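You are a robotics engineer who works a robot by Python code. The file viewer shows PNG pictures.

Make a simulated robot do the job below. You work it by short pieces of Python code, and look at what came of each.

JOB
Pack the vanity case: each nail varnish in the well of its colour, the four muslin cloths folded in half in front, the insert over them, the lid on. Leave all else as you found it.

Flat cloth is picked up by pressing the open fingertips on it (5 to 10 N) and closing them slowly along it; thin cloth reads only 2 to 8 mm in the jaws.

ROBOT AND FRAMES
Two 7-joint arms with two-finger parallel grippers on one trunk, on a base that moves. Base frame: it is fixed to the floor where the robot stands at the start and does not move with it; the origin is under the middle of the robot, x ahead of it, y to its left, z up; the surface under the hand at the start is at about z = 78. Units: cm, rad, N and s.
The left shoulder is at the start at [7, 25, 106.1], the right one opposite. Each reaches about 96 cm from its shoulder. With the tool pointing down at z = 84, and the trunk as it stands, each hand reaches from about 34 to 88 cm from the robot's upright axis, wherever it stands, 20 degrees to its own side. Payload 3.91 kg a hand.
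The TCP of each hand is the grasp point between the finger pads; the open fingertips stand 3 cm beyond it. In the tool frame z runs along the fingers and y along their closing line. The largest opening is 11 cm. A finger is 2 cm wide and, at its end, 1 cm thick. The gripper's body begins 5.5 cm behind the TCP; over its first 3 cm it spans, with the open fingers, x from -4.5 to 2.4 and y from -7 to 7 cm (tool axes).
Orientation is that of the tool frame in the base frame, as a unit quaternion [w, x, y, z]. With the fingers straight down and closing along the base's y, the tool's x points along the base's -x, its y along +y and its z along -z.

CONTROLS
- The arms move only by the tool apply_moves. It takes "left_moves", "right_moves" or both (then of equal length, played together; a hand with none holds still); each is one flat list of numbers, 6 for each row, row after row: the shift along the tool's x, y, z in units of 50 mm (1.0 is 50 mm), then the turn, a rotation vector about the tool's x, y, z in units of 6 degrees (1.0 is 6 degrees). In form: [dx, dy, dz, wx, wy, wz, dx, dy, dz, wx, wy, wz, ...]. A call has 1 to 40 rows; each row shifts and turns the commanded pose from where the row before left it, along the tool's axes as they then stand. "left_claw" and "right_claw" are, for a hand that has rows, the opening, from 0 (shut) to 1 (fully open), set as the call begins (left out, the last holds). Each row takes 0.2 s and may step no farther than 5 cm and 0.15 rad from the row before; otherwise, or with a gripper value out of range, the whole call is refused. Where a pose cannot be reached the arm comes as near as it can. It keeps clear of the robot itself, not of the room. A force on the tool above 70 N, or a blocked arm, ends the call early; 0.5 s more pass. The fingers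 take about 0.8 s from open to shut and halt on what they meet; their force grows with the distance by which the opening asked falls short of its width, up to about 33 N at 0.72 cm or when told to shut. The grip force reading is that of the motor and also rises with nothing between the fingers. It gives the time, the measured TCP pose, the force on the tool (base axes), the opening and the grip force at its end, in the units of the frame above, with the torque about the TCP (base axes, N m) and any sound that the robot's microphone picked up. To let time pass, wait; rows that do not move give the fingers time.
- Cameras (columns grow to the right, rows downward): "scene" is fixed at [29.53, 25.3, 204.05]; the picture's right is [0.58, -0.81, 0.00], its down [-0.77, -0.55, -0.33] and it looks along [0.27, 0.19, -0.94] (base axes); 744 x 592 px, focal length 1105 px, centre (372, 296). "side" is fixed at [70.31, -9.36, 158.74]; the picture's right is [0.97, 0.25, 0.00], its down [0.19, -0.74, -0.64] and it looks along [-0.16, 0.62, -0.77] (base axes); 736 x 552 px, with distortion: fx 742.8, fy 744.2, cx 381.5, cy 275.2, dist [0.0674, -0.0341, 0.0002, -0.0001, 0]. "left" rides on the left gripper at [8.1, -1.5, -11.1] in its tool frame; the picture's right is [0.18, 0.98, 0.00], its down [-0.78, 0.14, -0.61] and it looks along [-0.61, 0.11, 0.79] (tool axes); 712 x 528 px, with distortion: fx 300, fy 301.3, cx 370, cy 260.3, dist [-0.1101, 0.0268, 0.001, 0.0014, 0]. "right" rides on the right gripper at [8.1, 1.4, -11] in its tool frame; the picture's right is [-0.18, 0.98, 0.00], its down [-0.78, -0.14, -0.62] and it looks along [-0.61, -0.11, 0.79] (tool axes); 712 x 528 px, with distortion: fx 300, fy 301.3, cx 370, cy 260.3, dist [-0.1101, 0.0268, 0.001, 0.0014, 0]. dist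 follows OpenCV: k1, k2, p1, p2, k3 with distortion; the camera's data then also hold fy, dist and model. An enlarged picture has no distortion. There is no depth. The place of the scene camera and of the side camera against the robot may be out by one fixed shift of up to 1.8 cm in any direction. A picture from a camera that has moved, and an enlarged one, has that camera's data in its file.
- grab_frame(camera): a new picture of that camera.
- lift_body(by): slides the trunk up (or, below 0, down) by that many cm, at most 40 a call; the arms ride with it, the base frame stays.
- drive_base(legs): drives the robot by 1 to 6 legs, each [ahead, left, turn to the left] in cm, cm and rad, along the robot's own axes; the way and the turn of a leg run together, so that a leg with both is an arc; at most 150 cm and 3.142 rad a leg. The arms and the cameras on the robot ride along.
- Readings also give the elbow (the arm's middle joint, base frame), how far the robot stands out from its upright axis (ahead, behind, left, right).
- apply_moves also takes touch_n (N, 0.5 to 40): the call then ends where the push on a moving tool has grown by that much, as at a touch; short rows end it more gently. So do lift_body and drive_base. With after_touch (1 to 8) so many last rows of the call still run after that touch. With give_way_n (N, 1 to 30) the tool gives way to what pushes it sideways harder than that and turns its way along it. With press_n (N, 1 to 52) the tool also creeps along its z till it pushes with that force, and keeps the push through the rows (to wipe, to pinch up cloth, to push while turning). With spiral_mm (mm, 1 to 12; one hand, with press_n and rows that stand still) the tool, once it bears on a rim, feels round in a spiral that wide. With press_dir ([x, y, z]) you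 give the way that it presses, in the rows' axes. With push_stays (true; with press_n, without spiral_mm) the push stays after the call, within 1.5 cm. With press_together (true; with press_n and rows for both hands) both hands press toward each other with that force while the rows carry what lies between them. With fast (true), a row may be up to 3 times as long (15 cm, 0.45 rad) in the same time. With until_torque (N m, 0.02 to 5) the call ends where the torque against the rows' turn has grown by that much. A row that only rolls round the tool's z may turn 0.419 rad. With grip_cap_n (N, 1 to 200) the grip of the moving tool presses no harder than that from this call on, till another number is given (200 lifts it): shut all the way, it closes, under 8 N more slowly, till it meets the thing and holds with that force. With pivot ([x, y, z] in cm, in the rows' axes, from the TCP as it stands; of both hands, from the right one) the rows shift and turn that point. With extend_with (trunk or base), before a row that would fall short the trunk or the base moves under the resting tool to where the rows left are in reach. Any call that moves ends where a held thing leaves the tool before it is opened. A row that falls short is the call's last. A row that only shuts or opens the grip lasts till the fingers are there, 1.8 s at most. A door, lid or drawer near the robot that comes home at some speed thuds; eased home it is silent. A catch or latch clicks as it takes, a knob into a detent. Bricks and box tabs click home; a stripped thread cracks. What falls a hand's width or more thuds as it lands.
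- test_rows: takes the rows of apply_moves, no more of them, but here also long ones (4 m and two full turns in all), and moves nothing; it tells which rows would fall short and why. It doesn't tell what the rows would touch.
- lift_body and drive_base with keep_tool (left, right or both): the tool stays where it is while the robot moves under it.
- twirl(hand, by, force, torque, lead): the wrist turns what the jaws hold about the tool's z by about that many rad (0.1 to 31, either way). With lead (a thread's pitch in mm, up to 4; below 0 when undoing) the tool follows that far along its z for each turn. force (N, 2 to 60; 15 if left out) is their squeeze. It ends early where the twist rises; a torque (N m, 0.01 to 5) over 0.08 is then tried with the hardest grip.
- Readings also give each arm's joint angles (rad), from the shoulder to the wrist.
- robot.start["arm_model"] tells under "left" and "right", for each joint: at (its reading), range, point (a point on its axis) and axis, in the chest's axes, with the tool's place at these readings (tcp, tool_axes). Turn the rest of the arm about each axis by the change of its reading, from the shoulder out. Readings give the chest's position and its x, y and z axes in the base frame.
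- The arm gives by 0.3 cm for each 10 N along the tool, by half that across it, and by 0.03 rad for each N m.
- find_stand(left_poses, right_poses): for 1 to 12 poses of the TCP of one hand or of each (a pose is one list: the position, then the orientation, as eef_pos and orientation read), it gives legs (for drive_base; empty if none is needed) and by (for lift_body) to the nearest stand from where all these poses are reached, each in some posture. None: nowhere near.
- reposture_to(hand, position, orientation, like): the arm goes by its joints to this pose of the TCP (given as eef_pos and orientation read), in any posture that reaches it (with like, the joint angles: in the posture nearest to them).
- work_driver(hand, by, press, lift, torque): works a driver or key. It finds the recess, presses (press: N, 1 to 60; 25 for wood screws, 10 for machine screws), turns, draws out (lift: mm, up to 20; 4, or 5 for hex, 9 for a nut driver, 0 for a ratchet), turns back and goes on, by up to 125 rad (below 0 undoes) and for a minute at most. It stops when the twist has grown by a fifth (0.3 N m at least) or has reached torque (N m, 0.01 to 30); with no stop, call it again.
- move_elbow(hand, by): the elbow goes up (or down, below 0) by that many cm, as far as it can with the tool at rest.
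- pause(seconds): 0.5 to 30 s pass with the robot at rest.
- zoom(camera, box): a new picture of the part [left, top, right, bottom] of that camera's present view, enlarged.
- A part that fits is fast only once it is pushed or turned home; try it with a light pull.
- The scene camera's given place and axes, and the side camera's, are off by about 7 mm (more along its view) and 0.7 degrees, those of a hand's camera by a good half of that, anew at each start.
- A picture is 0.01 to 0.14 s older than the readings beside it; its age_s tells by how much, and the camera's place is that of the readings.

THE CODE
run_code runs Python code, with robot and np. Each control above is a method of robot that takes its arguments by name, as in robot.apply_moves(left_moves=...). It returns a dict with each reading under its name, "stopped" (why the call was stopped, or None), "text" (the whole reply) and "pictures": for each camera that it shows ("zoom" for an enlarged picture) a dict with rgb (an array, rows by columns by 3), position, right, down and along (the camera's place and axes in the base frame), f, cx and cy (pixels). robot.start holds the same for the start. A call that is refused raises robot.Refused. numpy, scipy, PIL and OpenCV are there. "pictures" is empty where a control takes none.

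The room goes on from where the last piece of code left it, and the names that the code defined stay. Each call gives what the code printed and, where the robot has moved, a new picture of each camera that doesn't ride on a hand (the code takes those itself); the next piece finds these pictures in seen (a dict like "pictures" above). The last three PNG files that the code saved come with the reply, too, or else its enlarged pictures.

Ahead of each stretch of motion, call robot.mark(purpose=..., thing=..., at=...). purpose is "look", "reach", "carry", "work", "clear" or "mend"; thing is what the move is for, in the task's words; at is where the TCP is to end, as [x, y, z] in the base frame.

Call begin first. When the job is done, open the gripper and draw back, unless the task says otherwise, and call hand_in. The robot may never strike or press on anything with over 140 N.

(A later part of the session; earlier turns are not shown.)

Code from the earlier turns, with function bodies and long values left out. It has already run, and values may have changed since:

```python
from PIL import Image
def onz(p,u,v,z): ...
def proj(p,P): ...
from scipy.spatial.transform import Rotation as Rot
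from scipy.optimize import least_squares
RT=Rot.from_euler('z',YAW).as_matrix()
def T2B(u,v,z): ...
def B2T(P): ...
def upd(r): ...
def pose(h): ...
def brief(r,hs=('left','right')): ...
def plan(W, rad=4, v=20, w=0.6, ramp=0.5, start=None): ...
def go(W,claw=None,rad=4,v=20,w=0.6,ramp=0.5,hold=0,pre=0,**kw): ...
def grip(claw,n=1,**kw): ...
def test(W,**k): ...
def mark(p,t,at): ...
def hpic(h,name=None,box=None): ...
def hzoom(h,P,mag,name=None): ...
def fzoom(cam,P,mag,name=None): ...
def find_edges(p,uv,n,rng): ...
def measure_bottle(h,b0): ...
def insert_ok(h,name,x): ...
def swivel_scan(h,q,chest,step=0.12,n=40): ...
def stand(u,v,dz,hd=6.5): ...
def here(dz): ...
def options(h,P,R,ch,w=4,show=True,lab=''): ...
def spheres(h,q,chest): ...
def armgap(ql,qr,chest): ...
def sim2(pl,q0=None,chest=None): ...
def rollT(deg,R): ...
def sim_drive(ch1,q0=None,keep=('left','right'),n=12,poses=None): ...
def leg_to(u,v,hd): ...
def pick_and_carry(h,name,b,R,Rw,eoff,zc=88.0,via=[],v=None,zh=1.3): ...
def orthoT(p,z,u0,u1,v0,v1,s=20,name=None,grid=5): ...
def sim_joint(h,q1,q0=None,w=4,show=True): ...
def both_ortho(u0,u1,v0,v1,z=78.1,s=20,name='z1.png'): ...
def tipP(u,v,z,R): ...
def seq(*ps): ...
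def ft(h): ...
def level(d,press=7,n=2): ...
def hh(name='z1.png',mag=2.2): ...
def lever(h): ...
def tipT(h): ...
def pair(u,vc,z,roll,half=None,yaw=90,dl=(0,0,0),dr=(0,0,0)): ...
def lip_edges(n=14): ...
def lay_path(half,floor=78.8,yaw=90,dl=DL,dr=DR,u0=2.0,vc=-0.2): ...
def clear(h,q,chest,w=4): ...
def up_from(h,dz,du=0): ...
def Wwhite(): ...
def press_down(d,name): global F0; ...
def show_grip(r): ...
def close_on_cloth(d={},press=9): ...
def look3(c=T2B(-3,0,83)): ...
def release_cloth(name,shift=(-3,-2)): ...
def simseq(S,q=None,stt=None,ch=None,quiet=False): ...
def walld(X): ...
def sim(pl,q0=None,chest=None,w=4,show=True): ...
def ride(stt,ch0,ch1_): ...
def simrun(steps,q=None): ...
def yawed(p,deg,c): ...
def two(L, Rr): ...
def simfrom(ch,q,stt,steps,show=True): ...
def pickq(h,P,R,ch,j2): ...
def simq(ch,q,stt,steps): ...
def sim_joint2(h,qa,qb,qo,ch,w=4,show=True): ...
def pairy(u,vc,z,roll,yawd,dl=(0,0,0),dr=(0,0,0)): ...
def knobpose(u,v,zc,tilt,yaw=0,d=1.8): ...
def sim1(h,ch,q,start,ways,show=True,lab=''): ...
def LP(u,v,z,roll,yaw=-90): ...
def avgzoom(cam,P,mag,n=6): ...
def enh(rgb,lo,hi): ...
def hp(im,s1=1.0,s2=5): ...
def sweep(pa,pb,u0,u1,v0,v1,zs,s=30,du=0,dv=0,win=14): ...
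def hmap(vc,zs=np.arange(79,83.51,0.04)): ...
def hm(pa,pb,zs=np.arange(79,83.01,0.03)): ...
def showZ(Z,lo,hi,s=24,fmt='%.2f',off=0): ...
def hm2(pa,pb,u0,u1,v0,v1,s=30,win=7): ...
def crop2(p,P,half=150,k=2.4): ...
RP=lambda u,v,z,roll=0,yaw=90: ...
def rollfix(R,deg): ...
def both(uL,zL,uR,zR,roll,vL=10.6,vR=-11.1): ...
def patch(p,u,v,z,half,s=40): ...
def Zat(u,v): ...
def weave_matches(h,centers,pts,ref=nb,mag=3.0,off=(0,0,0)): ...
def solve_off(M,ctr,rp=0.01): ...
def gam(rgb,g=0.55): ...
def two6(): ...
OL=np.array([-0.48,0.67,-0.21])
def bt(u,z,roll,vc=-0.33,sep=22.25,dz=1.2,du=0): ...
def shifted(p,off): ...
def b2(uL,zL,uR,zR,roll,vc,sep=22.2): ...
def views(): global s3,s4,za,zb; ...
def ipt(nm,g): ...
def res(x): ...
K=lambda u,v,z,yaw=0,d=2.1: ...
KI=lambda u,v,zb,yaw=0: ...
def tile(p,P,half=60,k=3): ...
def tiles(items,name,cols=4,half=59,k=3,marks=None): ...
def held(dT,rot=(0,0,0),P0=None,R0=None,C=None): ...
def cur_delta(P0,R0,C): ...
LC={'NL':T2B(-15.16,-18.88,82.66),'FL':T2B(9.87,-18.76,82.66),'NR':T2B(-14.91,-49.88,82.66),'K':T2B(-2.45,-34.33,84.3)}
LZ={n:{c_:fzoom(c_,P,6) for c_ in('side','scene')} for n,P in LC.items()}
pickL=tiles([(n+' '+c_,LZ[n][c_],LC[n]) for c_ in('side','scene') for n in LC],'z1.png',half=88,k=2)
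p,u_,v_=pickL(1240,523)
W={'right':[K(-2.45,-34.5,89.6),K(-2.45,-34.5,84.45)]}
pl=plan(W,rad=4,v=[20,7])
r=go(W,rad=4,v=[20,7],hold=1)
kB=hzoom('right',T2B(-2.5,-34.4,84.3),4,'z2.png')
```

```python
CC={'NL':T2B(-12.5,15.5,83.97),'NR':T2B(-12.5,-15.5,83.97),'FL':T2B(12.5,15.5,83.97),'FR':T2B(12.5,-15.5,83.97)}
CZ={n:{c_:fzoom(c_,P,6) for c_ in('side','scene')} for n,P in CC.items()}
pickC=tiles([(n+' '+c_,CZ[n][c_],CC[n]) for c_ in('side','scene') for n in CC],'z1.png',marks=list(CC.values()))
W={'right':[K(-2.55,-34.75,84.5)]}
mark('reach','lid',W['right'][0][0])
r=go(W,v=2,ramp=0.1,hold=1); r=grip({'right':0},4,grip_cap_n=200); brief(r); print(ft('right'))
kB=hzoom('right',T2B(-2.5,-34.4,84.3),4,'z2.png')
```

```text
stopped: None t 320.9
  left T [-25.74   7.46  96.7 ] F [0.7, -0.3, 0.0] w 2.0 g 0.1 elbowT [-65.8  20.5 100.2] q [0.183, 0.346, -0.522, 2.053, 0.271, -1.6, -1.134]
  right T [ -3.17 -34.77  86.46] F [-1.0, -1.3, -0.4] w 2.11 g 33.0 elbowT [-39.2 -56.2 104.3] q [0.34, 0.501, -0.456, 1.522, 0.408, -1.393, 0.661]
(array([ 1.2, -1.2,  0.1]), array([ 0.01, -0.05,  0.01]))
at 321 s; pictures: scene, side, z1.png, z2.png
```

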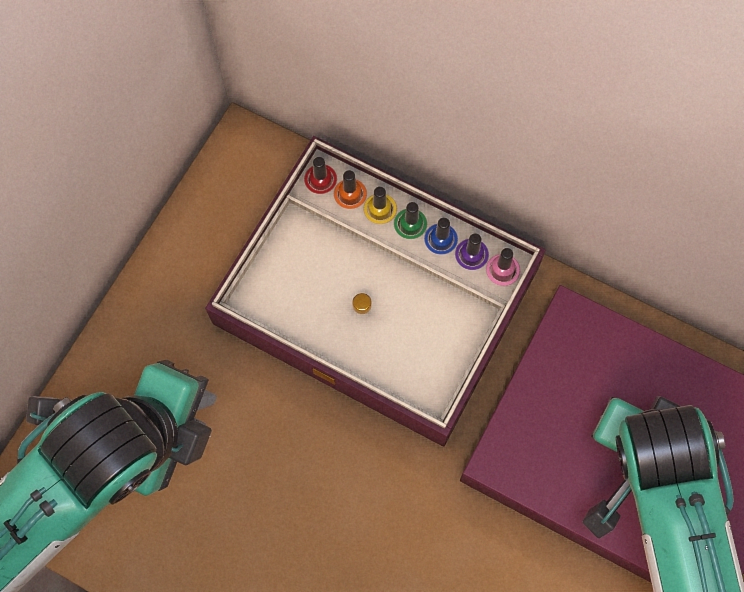

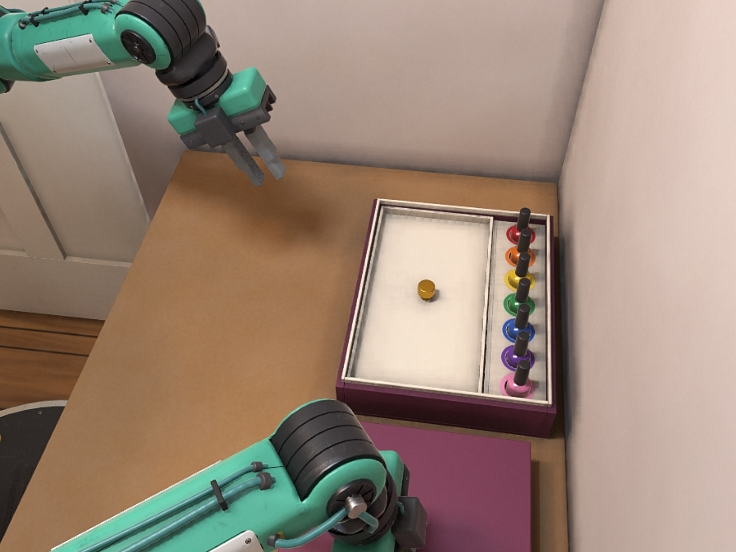

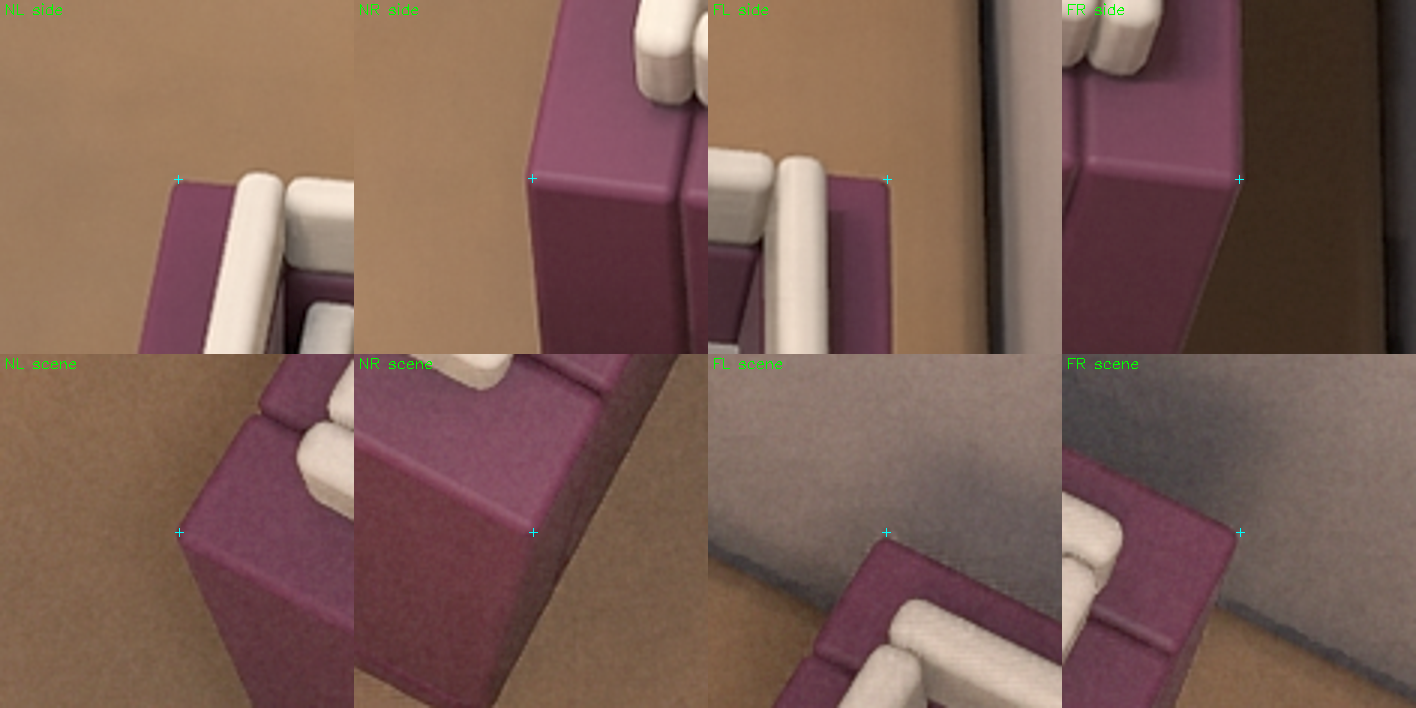

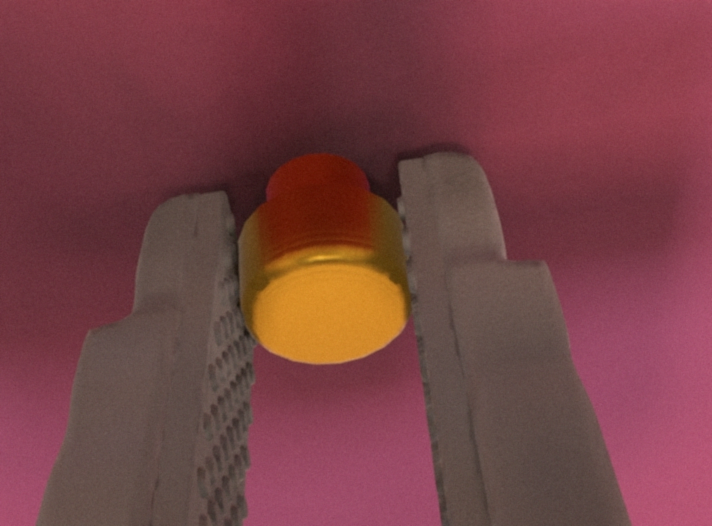

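```python
PL0,RL0=pose('right'); CL0=T2B(-2.53,-34.32,77.95)
LID=lambda u,v,zb,rot=(0,0,0):held((u+2.53,v+34.32,zb-77.95),rot,PL0,RL0,CL0)
rc=(-0.2,0.2,-0.45)
W={'right':[LID(-2.5,-34.2,89.9),LID(-0.1,0,89.9,rc),LID(-0.05,0,85.6,rc)]}
kw=dict(rad=[3.0,1.6],v=[11,16,6])
pl=plan(W,**kw); sim(pl); sim2(pl); test(W,**kw)
print([(B2T(P-PL0+CL0)).round(1).tolist() for P,R in pl['right']])
mark('carry','lid',LID(0,0,84)[0])
r=go(W,hold=2,**kw); brief(r); print(ft('right'))
hb=hpic('right','z1.png'); s3=fzoom('side',T2B(0,0,87),2.1,'z2.png'); s4=fzoom('scene',T2B(0,0,87),2.0,'z3.png')
```

```text
r e0.000 arm 15.9 wrist 15.0 hand 12.1 low 97.5 elb [-30. -29. 111.] J2min -0.11 J3 0.71 J4 0.93..1.71 J6 1.70 J7 0.91
arm gap min 8.6 end 8.9
22 rows: every row is in reach
[[-2.5, -34.3, 78.4], [-2.5, -34.3, 79.7], [-2.5, -34.3, 81.8], [-2.5, -34.3, 83.9], [-2.5, -34.2, 86.1], [-2.5, -34.0, 88.3], [-2.4, -32.2, 89.8], [-2.1, -29.0, 89.9], [-1.9, -25.9, 89.9], [-1.7, -22.7, 89.9], [-1.5, -19.5, 89.9], [-1.2, -16.4, 89.9], [-1.0, -13.2, 89.9], [-0.8, -10.0, 89.9], [-0.6, -6.9, 89.9], [-0.3, -3.7, 89.9], [-0.1, -0.7, 89.8], [-0.1, -0.0, 88.9], [-0.0, 0.0, 87.7], [-0.0, 0.0, 86.5], [-0.0, 0.0, 85.8], [-0.0, 0.0, 85.6]]
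stopped: None t 326.4
  left T [-25.76   7.58  96.67] F [0.6, -0.3, 0.0] w 2.0 g 0.0 elbowT [-65.9  20.5 100.2] q [0.182, 0.347, -0.522, 2.054, 0.269, -1.6, -1.133]
  right T [-0.85 -0.37 94.12] F [-0.3, 0.0, -3.1] w 2.11 g 32.8 elbowT [-30.  -29.2 110.8] q [0.805, -0.096, -0.712, 0.972, 0.204, -1.489, 0.913]
(array([1.2, 0. , 2.9]), array([ 0.01, -0.05, -0.  ]))
at 326 s; pictures: scene, side, z1.png, z2.png, z3.png
```

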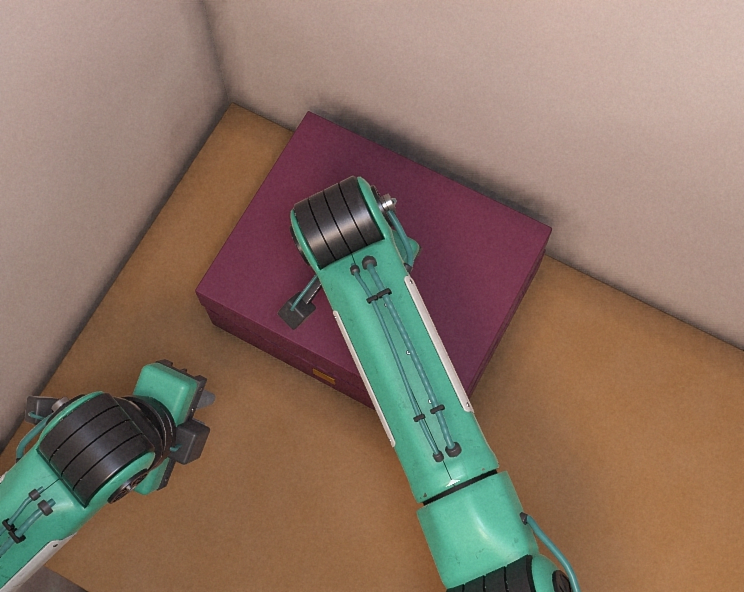

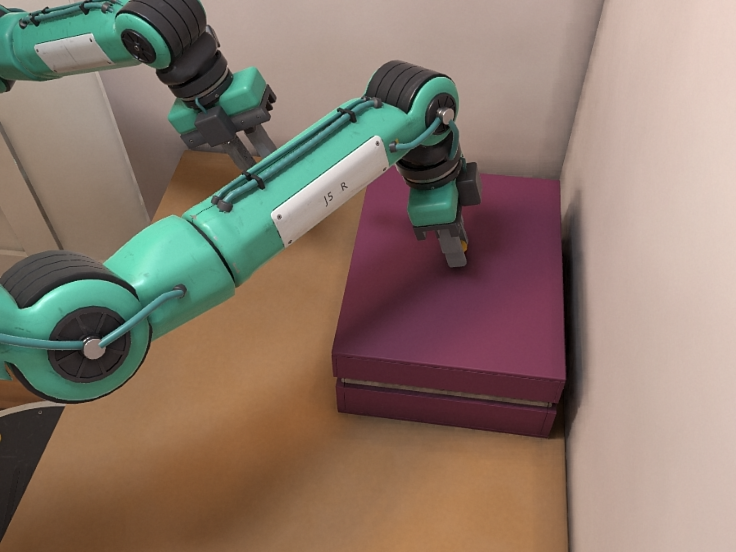

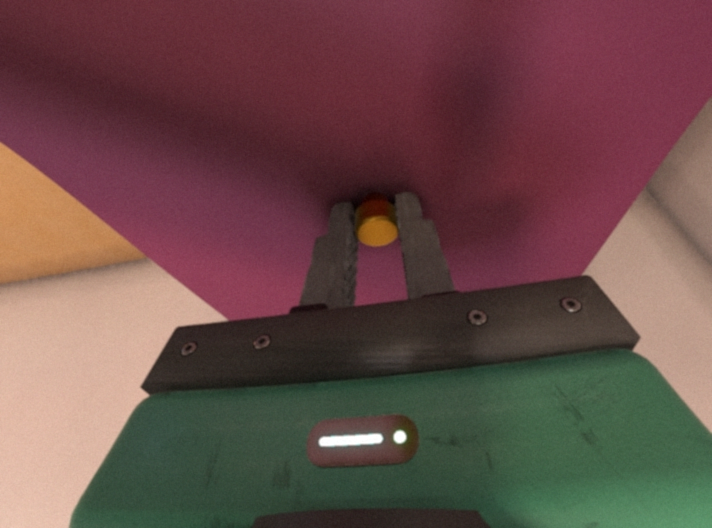

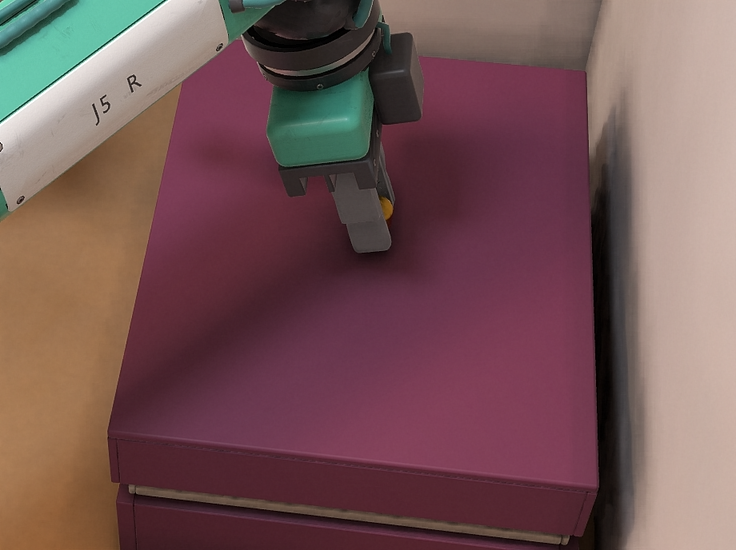

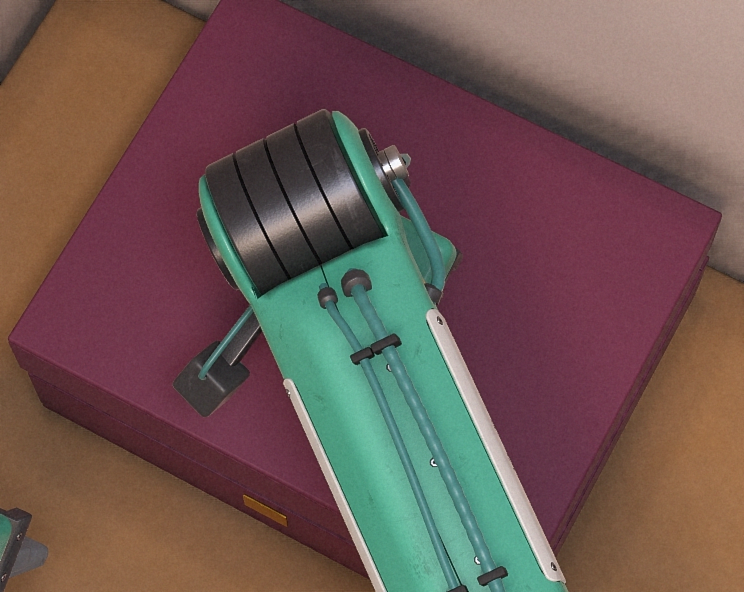

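```python
def lidtiles(zb,name='z1.png',name2='z2.png'):
    S={'NL':(-12.52,15.5),'NR':(-12.52,-15.5),'FL':(12.52,15.5),'FR':(12.52,-15.5)}
    top={n:T2B(*S[n],zb+4.72) for n in S}; bot={n:T2B(*S[n],zb) for n in S}
    it=[('NRt side',fzoom('side',top['NR'],6),top['NR']),('FRt side',fzoom('side',top['FR'],6),top['FR']),('FLt side',fzoom('side',top['FL'],6),top['FL']),('NRb side',fzoom('side',bot['NR'],6),bot['NR']),
        ('NLt scene',fzoom('scene',top['NL'],6),top['NL']),('FRt scene',fzoom('scene',top['FR'],6),top['FR']),('FLt scene',fzoom('scene',top['FL'],6),top['FL']),('FRb side',fzoom('side',bot['FR'],6),bot['FR']),
        ('NLb scene',fzoom('scene',bot['NL'],6),bot['NL']),('FRb scene',fzoom('scene',bot['FR'],6),bot['FR']),('NLb left',shifted(hzoom('left',bot['NL'],5),OL),bot['NL']),('NRb left',shifted(hzoom('left',bot['NR'],6),OL),bot['NR'])]
    return tiles(it,name,marks=list(top.values())+list(bot.values()))
pickD=lidtiles(85.6)
```

```text
at 326 s; pictures: z1.png
```

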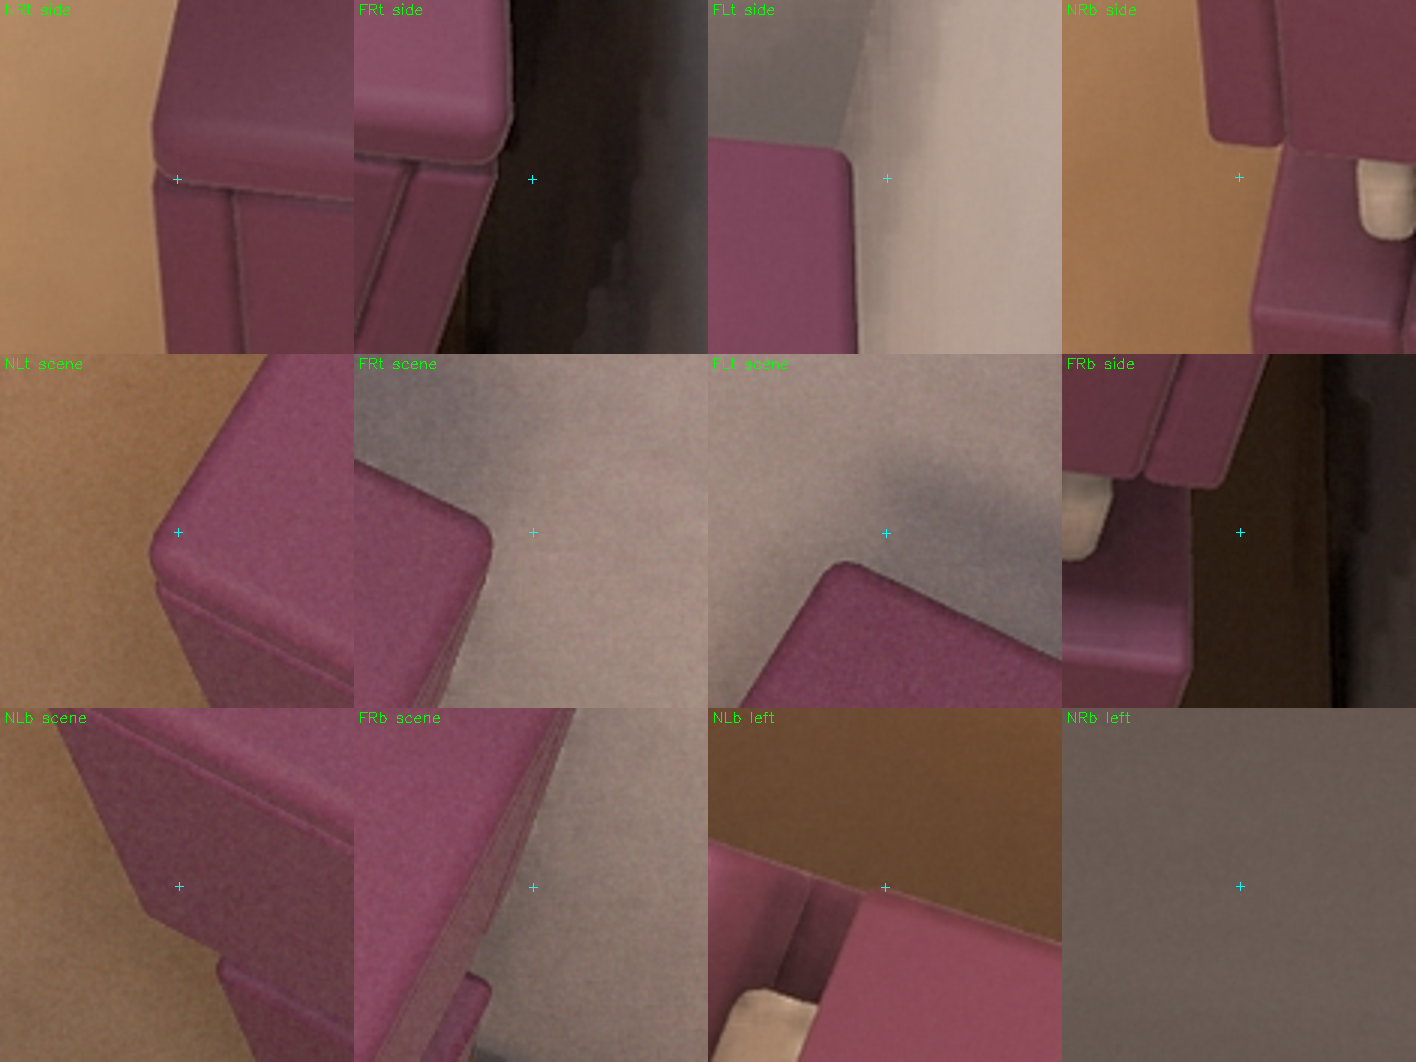

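```python
def lidX(x,P): return T2B(0,0,0)+RT@(x[:3]+Rot.from_rotvec(x[3:6]).apply(P))
def lid_sil(x,p,edge,ts):
    a,b,H,hw,rr=x[6:11]; a-=rr; b-=rr; z=H-rr
    A,B={'F':((a,-b),(a,b)),'L':((-a,b),(a,b)),'R':((-a,-b),(a,-b)),'N':((-a,-b),(-a,b))}[edge]
    Pm=np.c_[np.outer(1-ts,A)+np.outer(ts,B),np.full(len(ts),z)]; X=np.array([lidX(x,q) for q in Pm]); d=X[-1]-X[0]; d/=np.linalg.norm(d)
    w=X-p['position']; n3=np.cross(w,d); n3/=np.linalg.norm(n3,axis=1)[:,None]; ctr=lidX(x,[0,0,z]); n3*=np.sign(((X-ctr)*n3).sum(1))[:,None]
    uv=proj(p,X+rr*n3); t=uv[-1]-uv[0]; t/=np.linalg.norm(t); return uv,np.tile([-t[1],t[0]],(len(ts),1))
def fit_lid(x0,pts,segs,show='z2.png'):
    pics=[]
    for cam,edge,t0,t1 in segs:
        ts=np.linspace(t0,t1,14); a,b=12.5,15.5; A,B={'F':((a,-b),(a,b)),'L':((-a,b),(a,b)),'R':((-a,-b),(a,-b)),'N':((-a,-b),(-a,b))}[edge]; tm=(t0+t1)/2
        pics.append((fzoom(cam,lidX(x0,np.r_[np.array(A)*(1-tm)+np.array(B)*tm,4.7]),5),edge,ts))
    x=x0.copy()
    for rng in (14,6,3):
        E=[]
        for p,edge,ts in pics:
            uv,n=lid_sil(x,p,edge,ts); e,w=find_edges(p,uv,n,rng); E.append((e,n,w))
        def f(x):
            o=[w*((lid_sil(x,p,edge,ts)[0]-e)*n).sum(1)*0.5 for (p,edge,ts),(e,n,w) in zip(pics,E)]
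            for (p,u,v),(sx,sy,top) in pts: o.append(proj(p,lidX(x,[sx*x[6],sy*x[7],x[9] if top else 0]))-[u,v])
            o.append((x[6:11]-[12.52,15.5,4.72,4.2,0.22])/[0.03,0.03,0.05,0.2,0.05]); return np.concatenate(o)
        s=least_squares(f,x,loss='cauchy',f_scale=1.0,x_scale=[1,1,1,.1,.1,.1,1,1,1,1,1]); x=s.x
    sd=np.sqrt(np.diag(np.linalg.inv(s.jac.T@s.jac)))
    print('pos',x[:3].round(3),'rot deg',np.degrees(x[3:6]).round(2),'dims',x[6:].round(2),'sd',sd[:3].round(3),np.degrees(sd[3:6]).round(2),'res',np.median(np.abs(s.fun)).round(2),np.abs(s.fun).max().round(1)); return x
pts=[(pickD(153,176),(-1,-1,1)),(pickD(498,165),(1,-1,1)),(pickD(1210,142),(-1,-1,0)),(pickD(1222,489),(1,-1,0)),(pickD(154,585),(-1,1,1)),(pickD(146,913),(-1,1,0))]
SEG=[('scene','F',0.04,0.3),('scene','F',0.7,0.96),('scene','L',0.04,0.3),('scene','L',0.7,0.96),('side','L',0.65,0.96),('side','F',0.04,0.25),('side','F',0.7,0.96),('side','N',0.04,0.3),('side','N',0.5,0.8)]
XL=fit_lid(np.array([-0.22,0.15,85.75,0,0,0,12.52,15.5,4.72,4.2,0.22]),pts,SEG)
cp=[(pickC(174,181),(-1,1)),(pickC(527,176),(-1,-1)),(pickC(890,179),(1,1)),(pickC(1243,177),(1,-1)),(pickC(178,536),(-1,1)),(pickC(533,530),(-1,-1)),(pickC(883,535),(1,1)),(pickC(1241,534),(1,-1))]
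s=least_squares(lambda y:np.concatenate([proj(p,lidX(y,[sx*y[6],sy*y[7],0]))-[u,v] for (p,u,v),(sx,sy) in cp]),np.array([0,0,84,0,0,0,12.5,15.5])); XC=s.x
print('case',XC[:3].round(3),np.degrees(XC[3:6]).round(2),XC[6:].round(3),np.abs(s.fun).max().round(1))
Image.fromarray(np.zeros((8,8,3),np.uint8)).save('z1.png')
```

```text
pos [-0.227  0.138 85.724] rot deg [-0.36  0.07  0.2 ] dims [12.54 15.51  4.86  4.3   0.2 ] sd [0.008 0.024 0.06 ] [0.1  0.1  0.03] res 0.04 3.3
case [-0.007  0.001 83.975] [-0.09  0.02  0.01] [12.509 15.505] 1.4
at 326 s; pictures: z1.png
```

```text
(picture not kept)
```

```python
P2,R2=pose('right'); C2=T2B(*XL[:3]); rc=(0.27,-0.05,-0.19)
A1=held((0.22,-0.14,-0.8),rc,P2,R2,C2)
r=go({'right':[A1]},v=1.5,ramp=0.2,hold=2,touch_n=3); brief(r); print(ft('right'))
d,rr=cur_delta(P2,R2,C2); print(d,rr,'->',XL[:3]+d,np.degrees(XL[3:6])+rr)
pickD=lidtiles(XL[2]+d[2]+0.0)
```

```text
stopped: None t 328.1
  left T [-25.76   7.57  96.67] F [0.5, -0.4, 0.0] w 2.0 g 0.1 elbowT [-65.9  20.5 100.2] q [0.182, 0.347, -0.522, 2.054, 0.269, -1.6, -1.133]
  right T [-0.62 -0.56 93.32] F [-0.2, 0.0, -3.1] w 2.11 g 33.1 elbowT [-30.2 -29.3 110.6] q [0.799, -0.096, -0.712, 0.956, 0.197, -1.464, 0.92]
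(array([1.1, 0. , 2.9]), array([ 0.01, -0.04, -0.  ]))
[ 0.3  -0.17 -0.79] [ 0.15 -0.46 -0.44] -> [ 0.073 -0.032 84.934] [-0.208 -0.39  -0.237]
at 328 s; pictures: scene, side, z1.png
```

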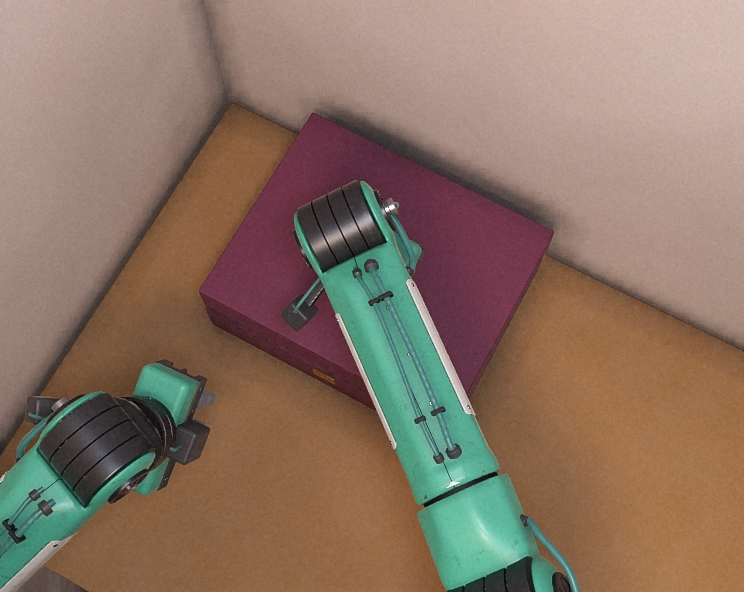

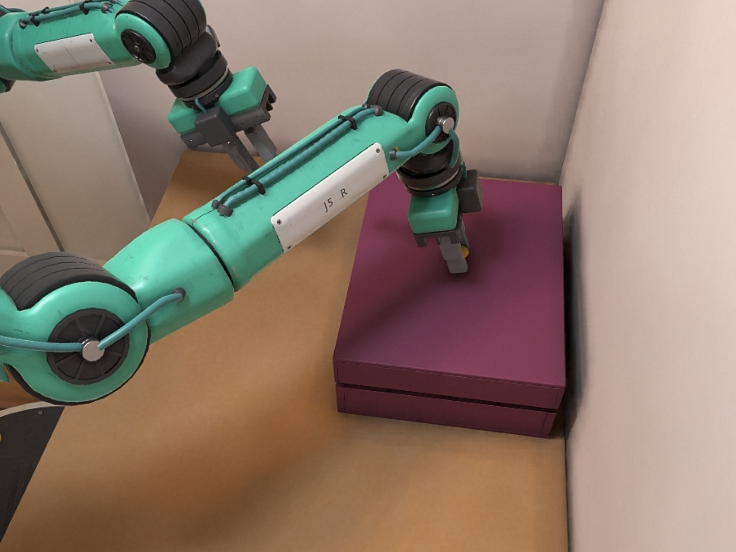

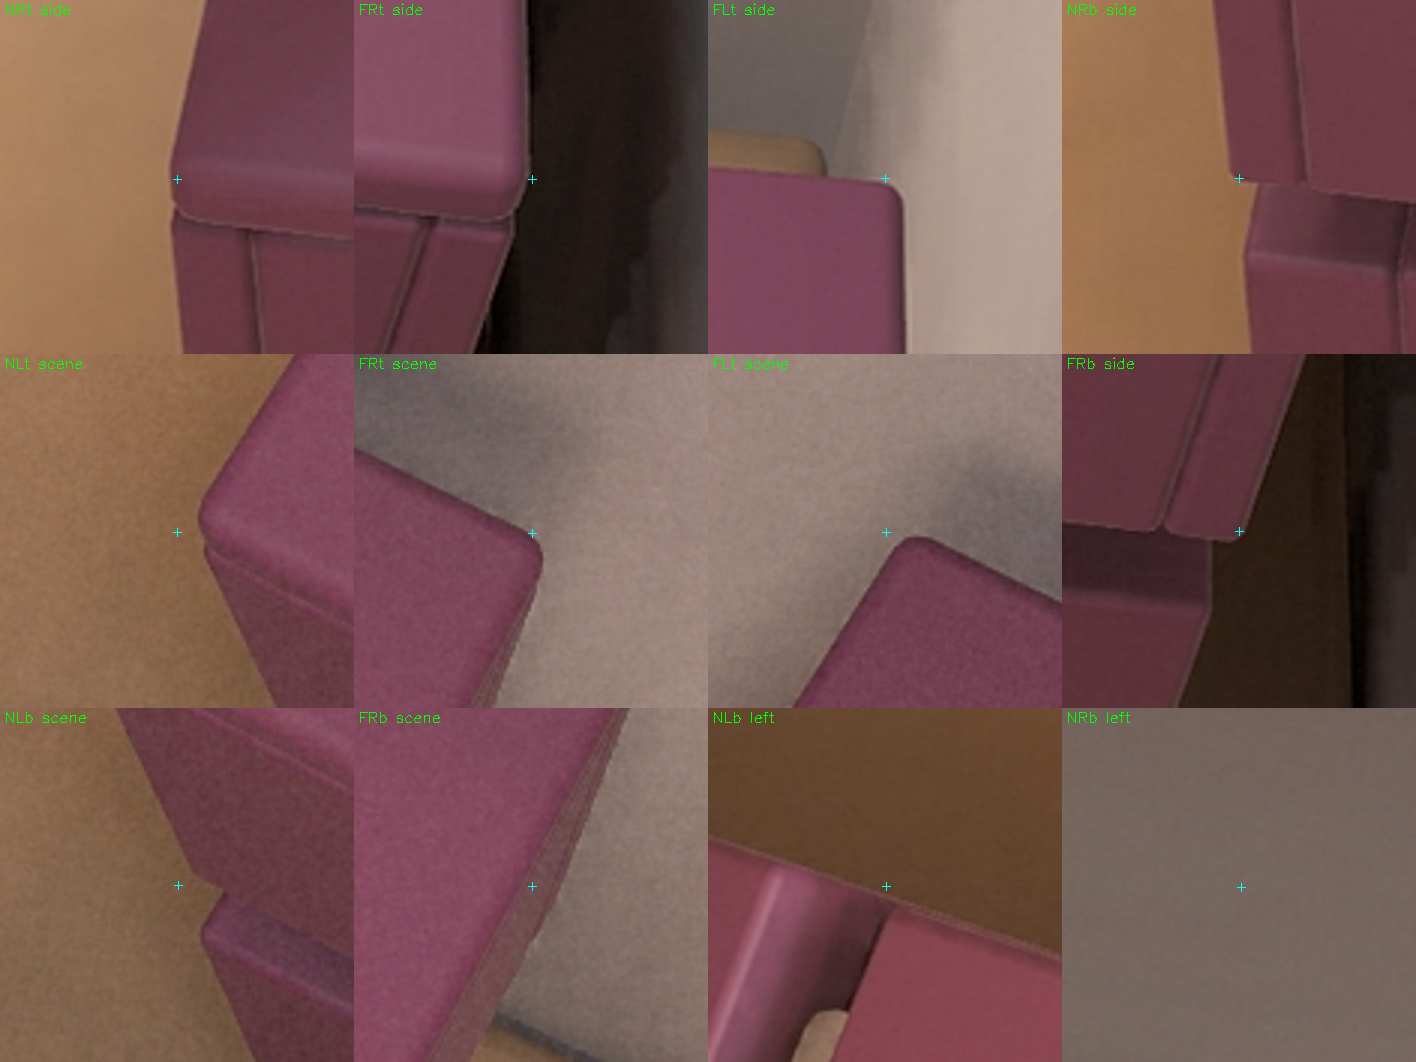

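```python
pts=[(pickD(171,218),(-1,-1,1)),(pickD(514,222),(1,-1,1)),(pickD(1230,179),(-1,-1,0)),(pickD(1239,543),(1,-1,0)),(pickD(202,551),(-1,1,1)),(pickD(195,876),(-1,1,0))]
x0=XL.copy(); x0[:3]+=d; x0[3:6]+=np.radians(rr)
XL2=fit_lid(x0,pts,SEG)
Image.fromarray(np.zeros((8,8,3),np.uint8)).save('z1.png')
```

```text
pos [ 0.042 -0.046 84.893] rot deg [-0.17 -0.26 -0.28] dims [12.54 15.5   4.9   4.29  0.21] sd [0.008 0.024 0.056] [0.1  0.12 0.03] res 0.14 3.7
at 328 s; pictures: z1.png
```

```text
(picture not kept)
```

```python
P3,R3=pose('right'); C3=T2B(*XL2[:3]); rc=(0.05,0.2,0.25)
A1=held((-0.05,0.045,-0.08),rc,P3,R3,C3); A2=held((-0.05,0.045,-1.25),rc,P3,R3,C3)
mark('carry','lid',P3-[0,0,0.92])
r=go({'right':[A1,A2]},v=[0.4,1.0],rad=0.03,ramp=0.2,hold=1,touch_n=5); brief(r); print(ft('right')); print(r['text'][-900:])
d,rr=cur_delta(P3,R3,C3); print(d,rr,'->',XL2[:3]+d,np.degrees(XL2[3:6])+rr)
pickD=lidtiles(83.97)
```

```text
stopped: None t 330.3
  left T [-25.79   7.56  96.67] F [0.6, -0.4, 0.1] w 2.0 g 0.1 elbowT [-65.9  20.5 100.2] q [0.182, 0.347, -0.522, 2.054, 0.269, -1.599, -1.133]
  right T [-0.61 -0.5  92.35] F [-0.2, -1.0, 1.6] w 2.11 g 33.3 elbowT [-30.3 -29.  110.7] q [0.799, -0.101, -0.71, 0.925, 0.199, -1.436, 0.909]
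(array([-0.2, -1. , -1.6]), array([ 0.02, -0.04, -0.04]))
0.75, 0.153]
left_contact_force: [0.6, -0.4, 0.1]
left_wrist_torque: [0.05, 0.09, 0.02]
left_gripper_width: 2.0
left_gripper_force: 0.1
left_joint angles: [0.182, 0.347, -0.522, 2.054, 0.269, -1.599, -1.133]
left_elbow: [-2.89, 64.01, 100.21]
right_eef_pos: [64.34, 50.55, 92.35]
right_orientation: [0.145, -0.052, 0.988, 0.009]
right_contact_force: [-0.2, -1.0, 1.6]
right_wrist_torque: [-0.03, -0.04, 0.03]
right_gripper_width: 2.11
right_gripper_force: 33.3
right_joint angles: [0.799, -0.101, -0.71, 0.925, 0.199, -1.436, 0.909]
right_elbow: [38.1, 18.89, 110.71]
right joints allow a turn about the tool's z of: [1.745, -4.189]
trunk travel left (down, up): [-80.7, 13.3]
robot x, y, heading: [-2.81, 23.37, 0.388]
stands out: [76.0, 29.0, 45.0, 31.0]
chest position: [-2.73, 23.53, 137.18]
chest axes: [[0.926, 0.3776, -0.0032], [-0.3776, 0.926, -0.0007], [0.0027, 0.0019, 1.0]]
stops so far: 1
[-0.05  0.08 -0.97] [0.08 0.34 0.36] -> [-0.008  0.034 83.923] [-0.092  0.082  0.076]
at 330 s; pictures: scene, side, z1.png
```

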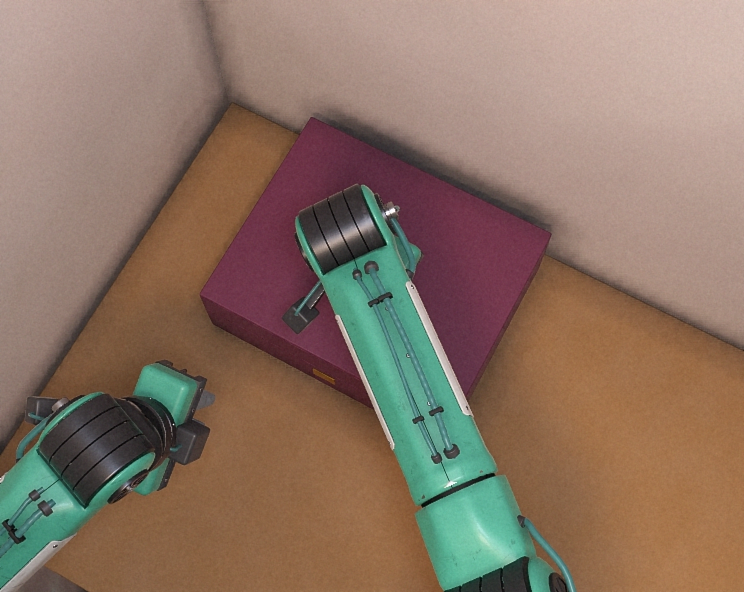

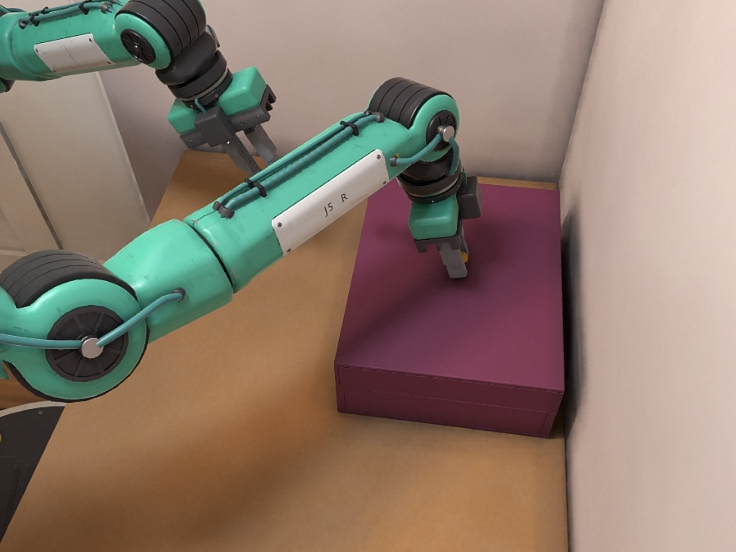

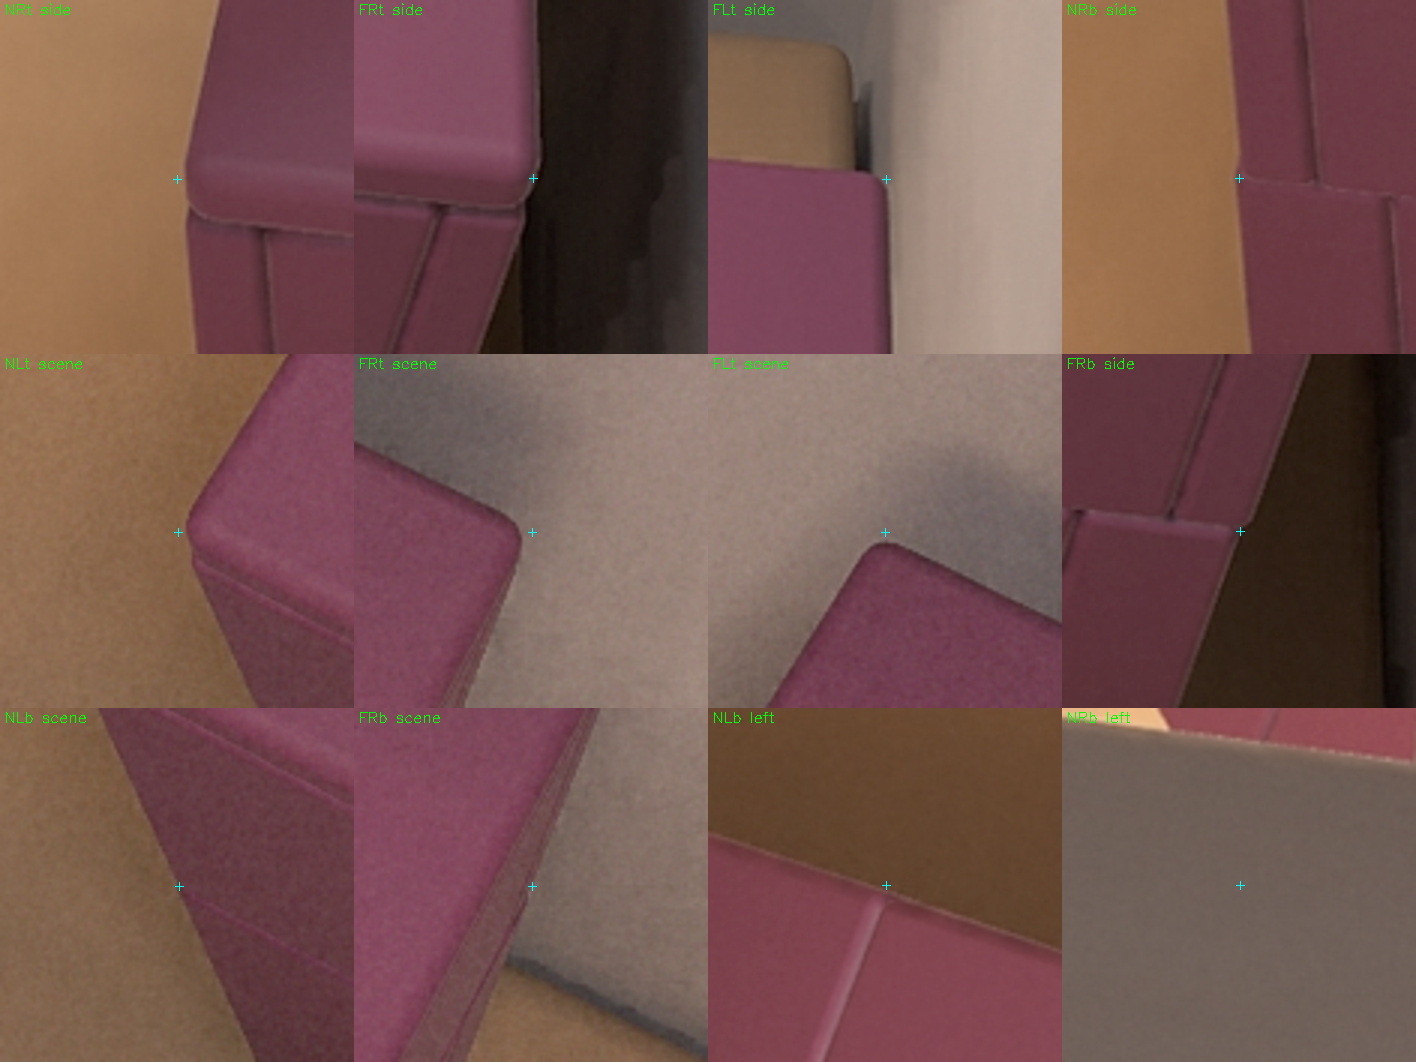

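```python
P4,R4=pose('right'); dn=[float(x) for x in R4.T@np.array([0,0,-1.0])]
mark('work','lid',P4)
r=upd(robot.apply_moves(right_moves=[0.]*6*4,press_n=28,press_dir=dn)); brief(r); print(r['text'][:400]); print({k:v for k,v in r.items() if 'sound' in k.lower() or 'mean' in k or 'heard' in k}); print(cur_delta(P4,R4,T2B(0,0,84)))
print([l for l in r['text'].split('\n') if not l.startswith(('left_','right_','chest','trunk','robot x','stands'))])
```

```text
stopped: None t 331.3
  left T [-25.92   7.53  96.73] F [0.6, -0.3, 0.1] w 2.0 g 0.1 elbowT [-65.8  20.5 100.2] q [0.183, 0.346, -0.522, 2.047, 0.271, -1.597, -1.134]
  right T [-0.64 -0.5  92.33] F [-1.1, -4.3, 26.1] w 2.11 g 32.7 elbowT [-30.4 -28.9 110.7] q [0.801, -0.106, -0.712, 0.911, 0.19, -1.421, 0.911]
t: 331.3
left_eef_pos: [38.29, 55.66, 96.73]
left_orientation: [0.151, 0.626, 0.75, 0.153]
left_contact_force: [0.6, -0.3, 0.1]
left_mean force: [0.68, -0.29, 0.08]
left_wrist_torque: [0.05, 0.1, 0.02]
left_gripper_width: 2.0
left_gripper_force: 0.1
left_joint angles: [0.183, 0.346, -0.522, 2.047, 0.271, -1.597, -1.134]
left_elbow: [-2.79, 64.0, 100.19]
right_eef_pos: [64.31, 50.54, 92.33]
right_o
{'left_mean force': [0.68, -0.29, 0.08], 'right_mean force': [0.07, -2.22, 17.61]}
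(array([ 0.09,  0.02, -0.01]), array([ 0.18, -0.82,  0.03]))
['t: 331.3', "right joints allow a turn about the tool's z of: [1.745, -4.189]", 'stops so far: 1']
at 331 s; pictures: scene, side
```

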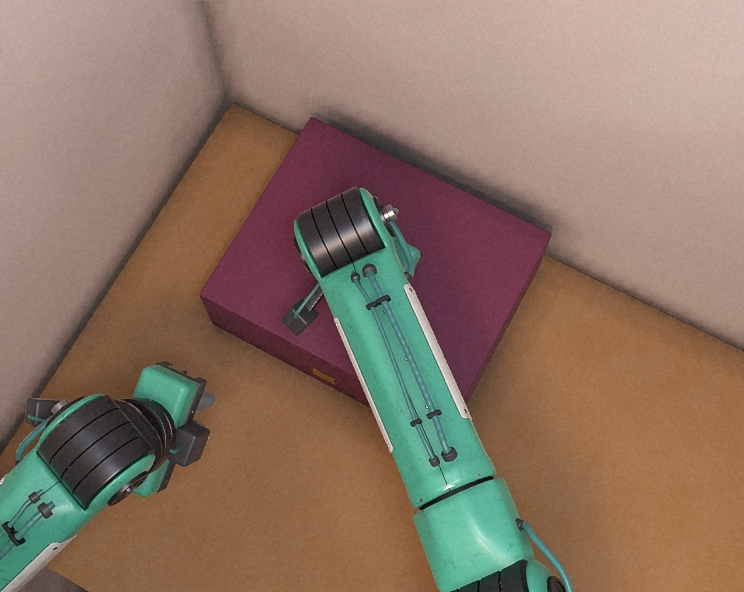

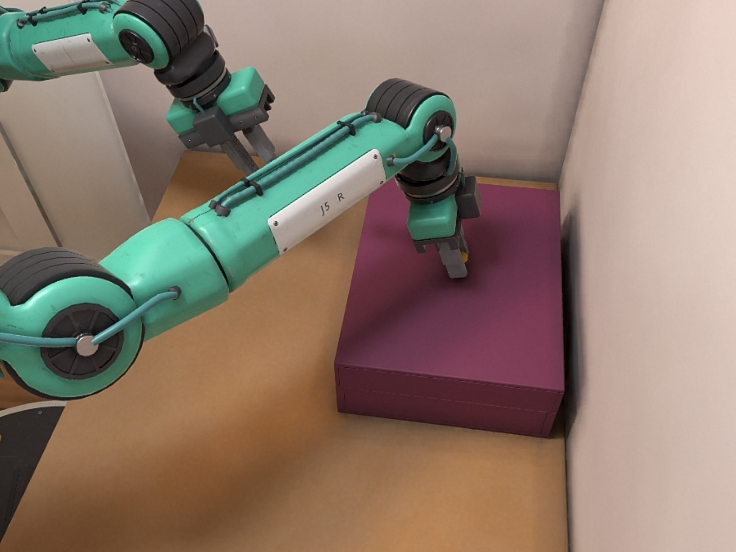

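```python
P5,R5=pose('right'); up=R5.T@np.array([0,0,1.0])
rows=[]
for i in range(3): rows+=[float(x) for x in up*0.1/5]+[0.,0.,0.]
rows+=[0.]*6*2
mark('work','lid',P5+[0,0,0.2])
r=upd(robot.apply_moves(right_moves=rows)); brief(r); print(r.get('right_mean force')); print(cur_delta(P4,R4,T2B(0,0,84)))
pickD=lidtiles(83.97)
```

```text
stopped: None t 332.4
  left T [-25.86   7.55  96.73] F [0.7, -0.1, 0.0] w 2.0 g 0.1 elbowT [-65.8  20.5 100.2] q [0.183, 0.346, -0.522, 2.049, 0.271, -1.599, -1.134]
  right T [-0.56 -0.41 92.32] F [1.1, -1.5, 19.7] w 2.11 g 32.9 elbowT [-30.4 -28.9 110.7] q [0.799, -0.105, -0.71, 0.916, 0.188, -1.422, 0.911]
[0.78, -1.78, 19.87]
(array([ 0.15,  0.1 , -0.02]), array([ 0.07, -0.7 ,  0.02]))
at 332 s; pictures: scene, side, z1.png
```

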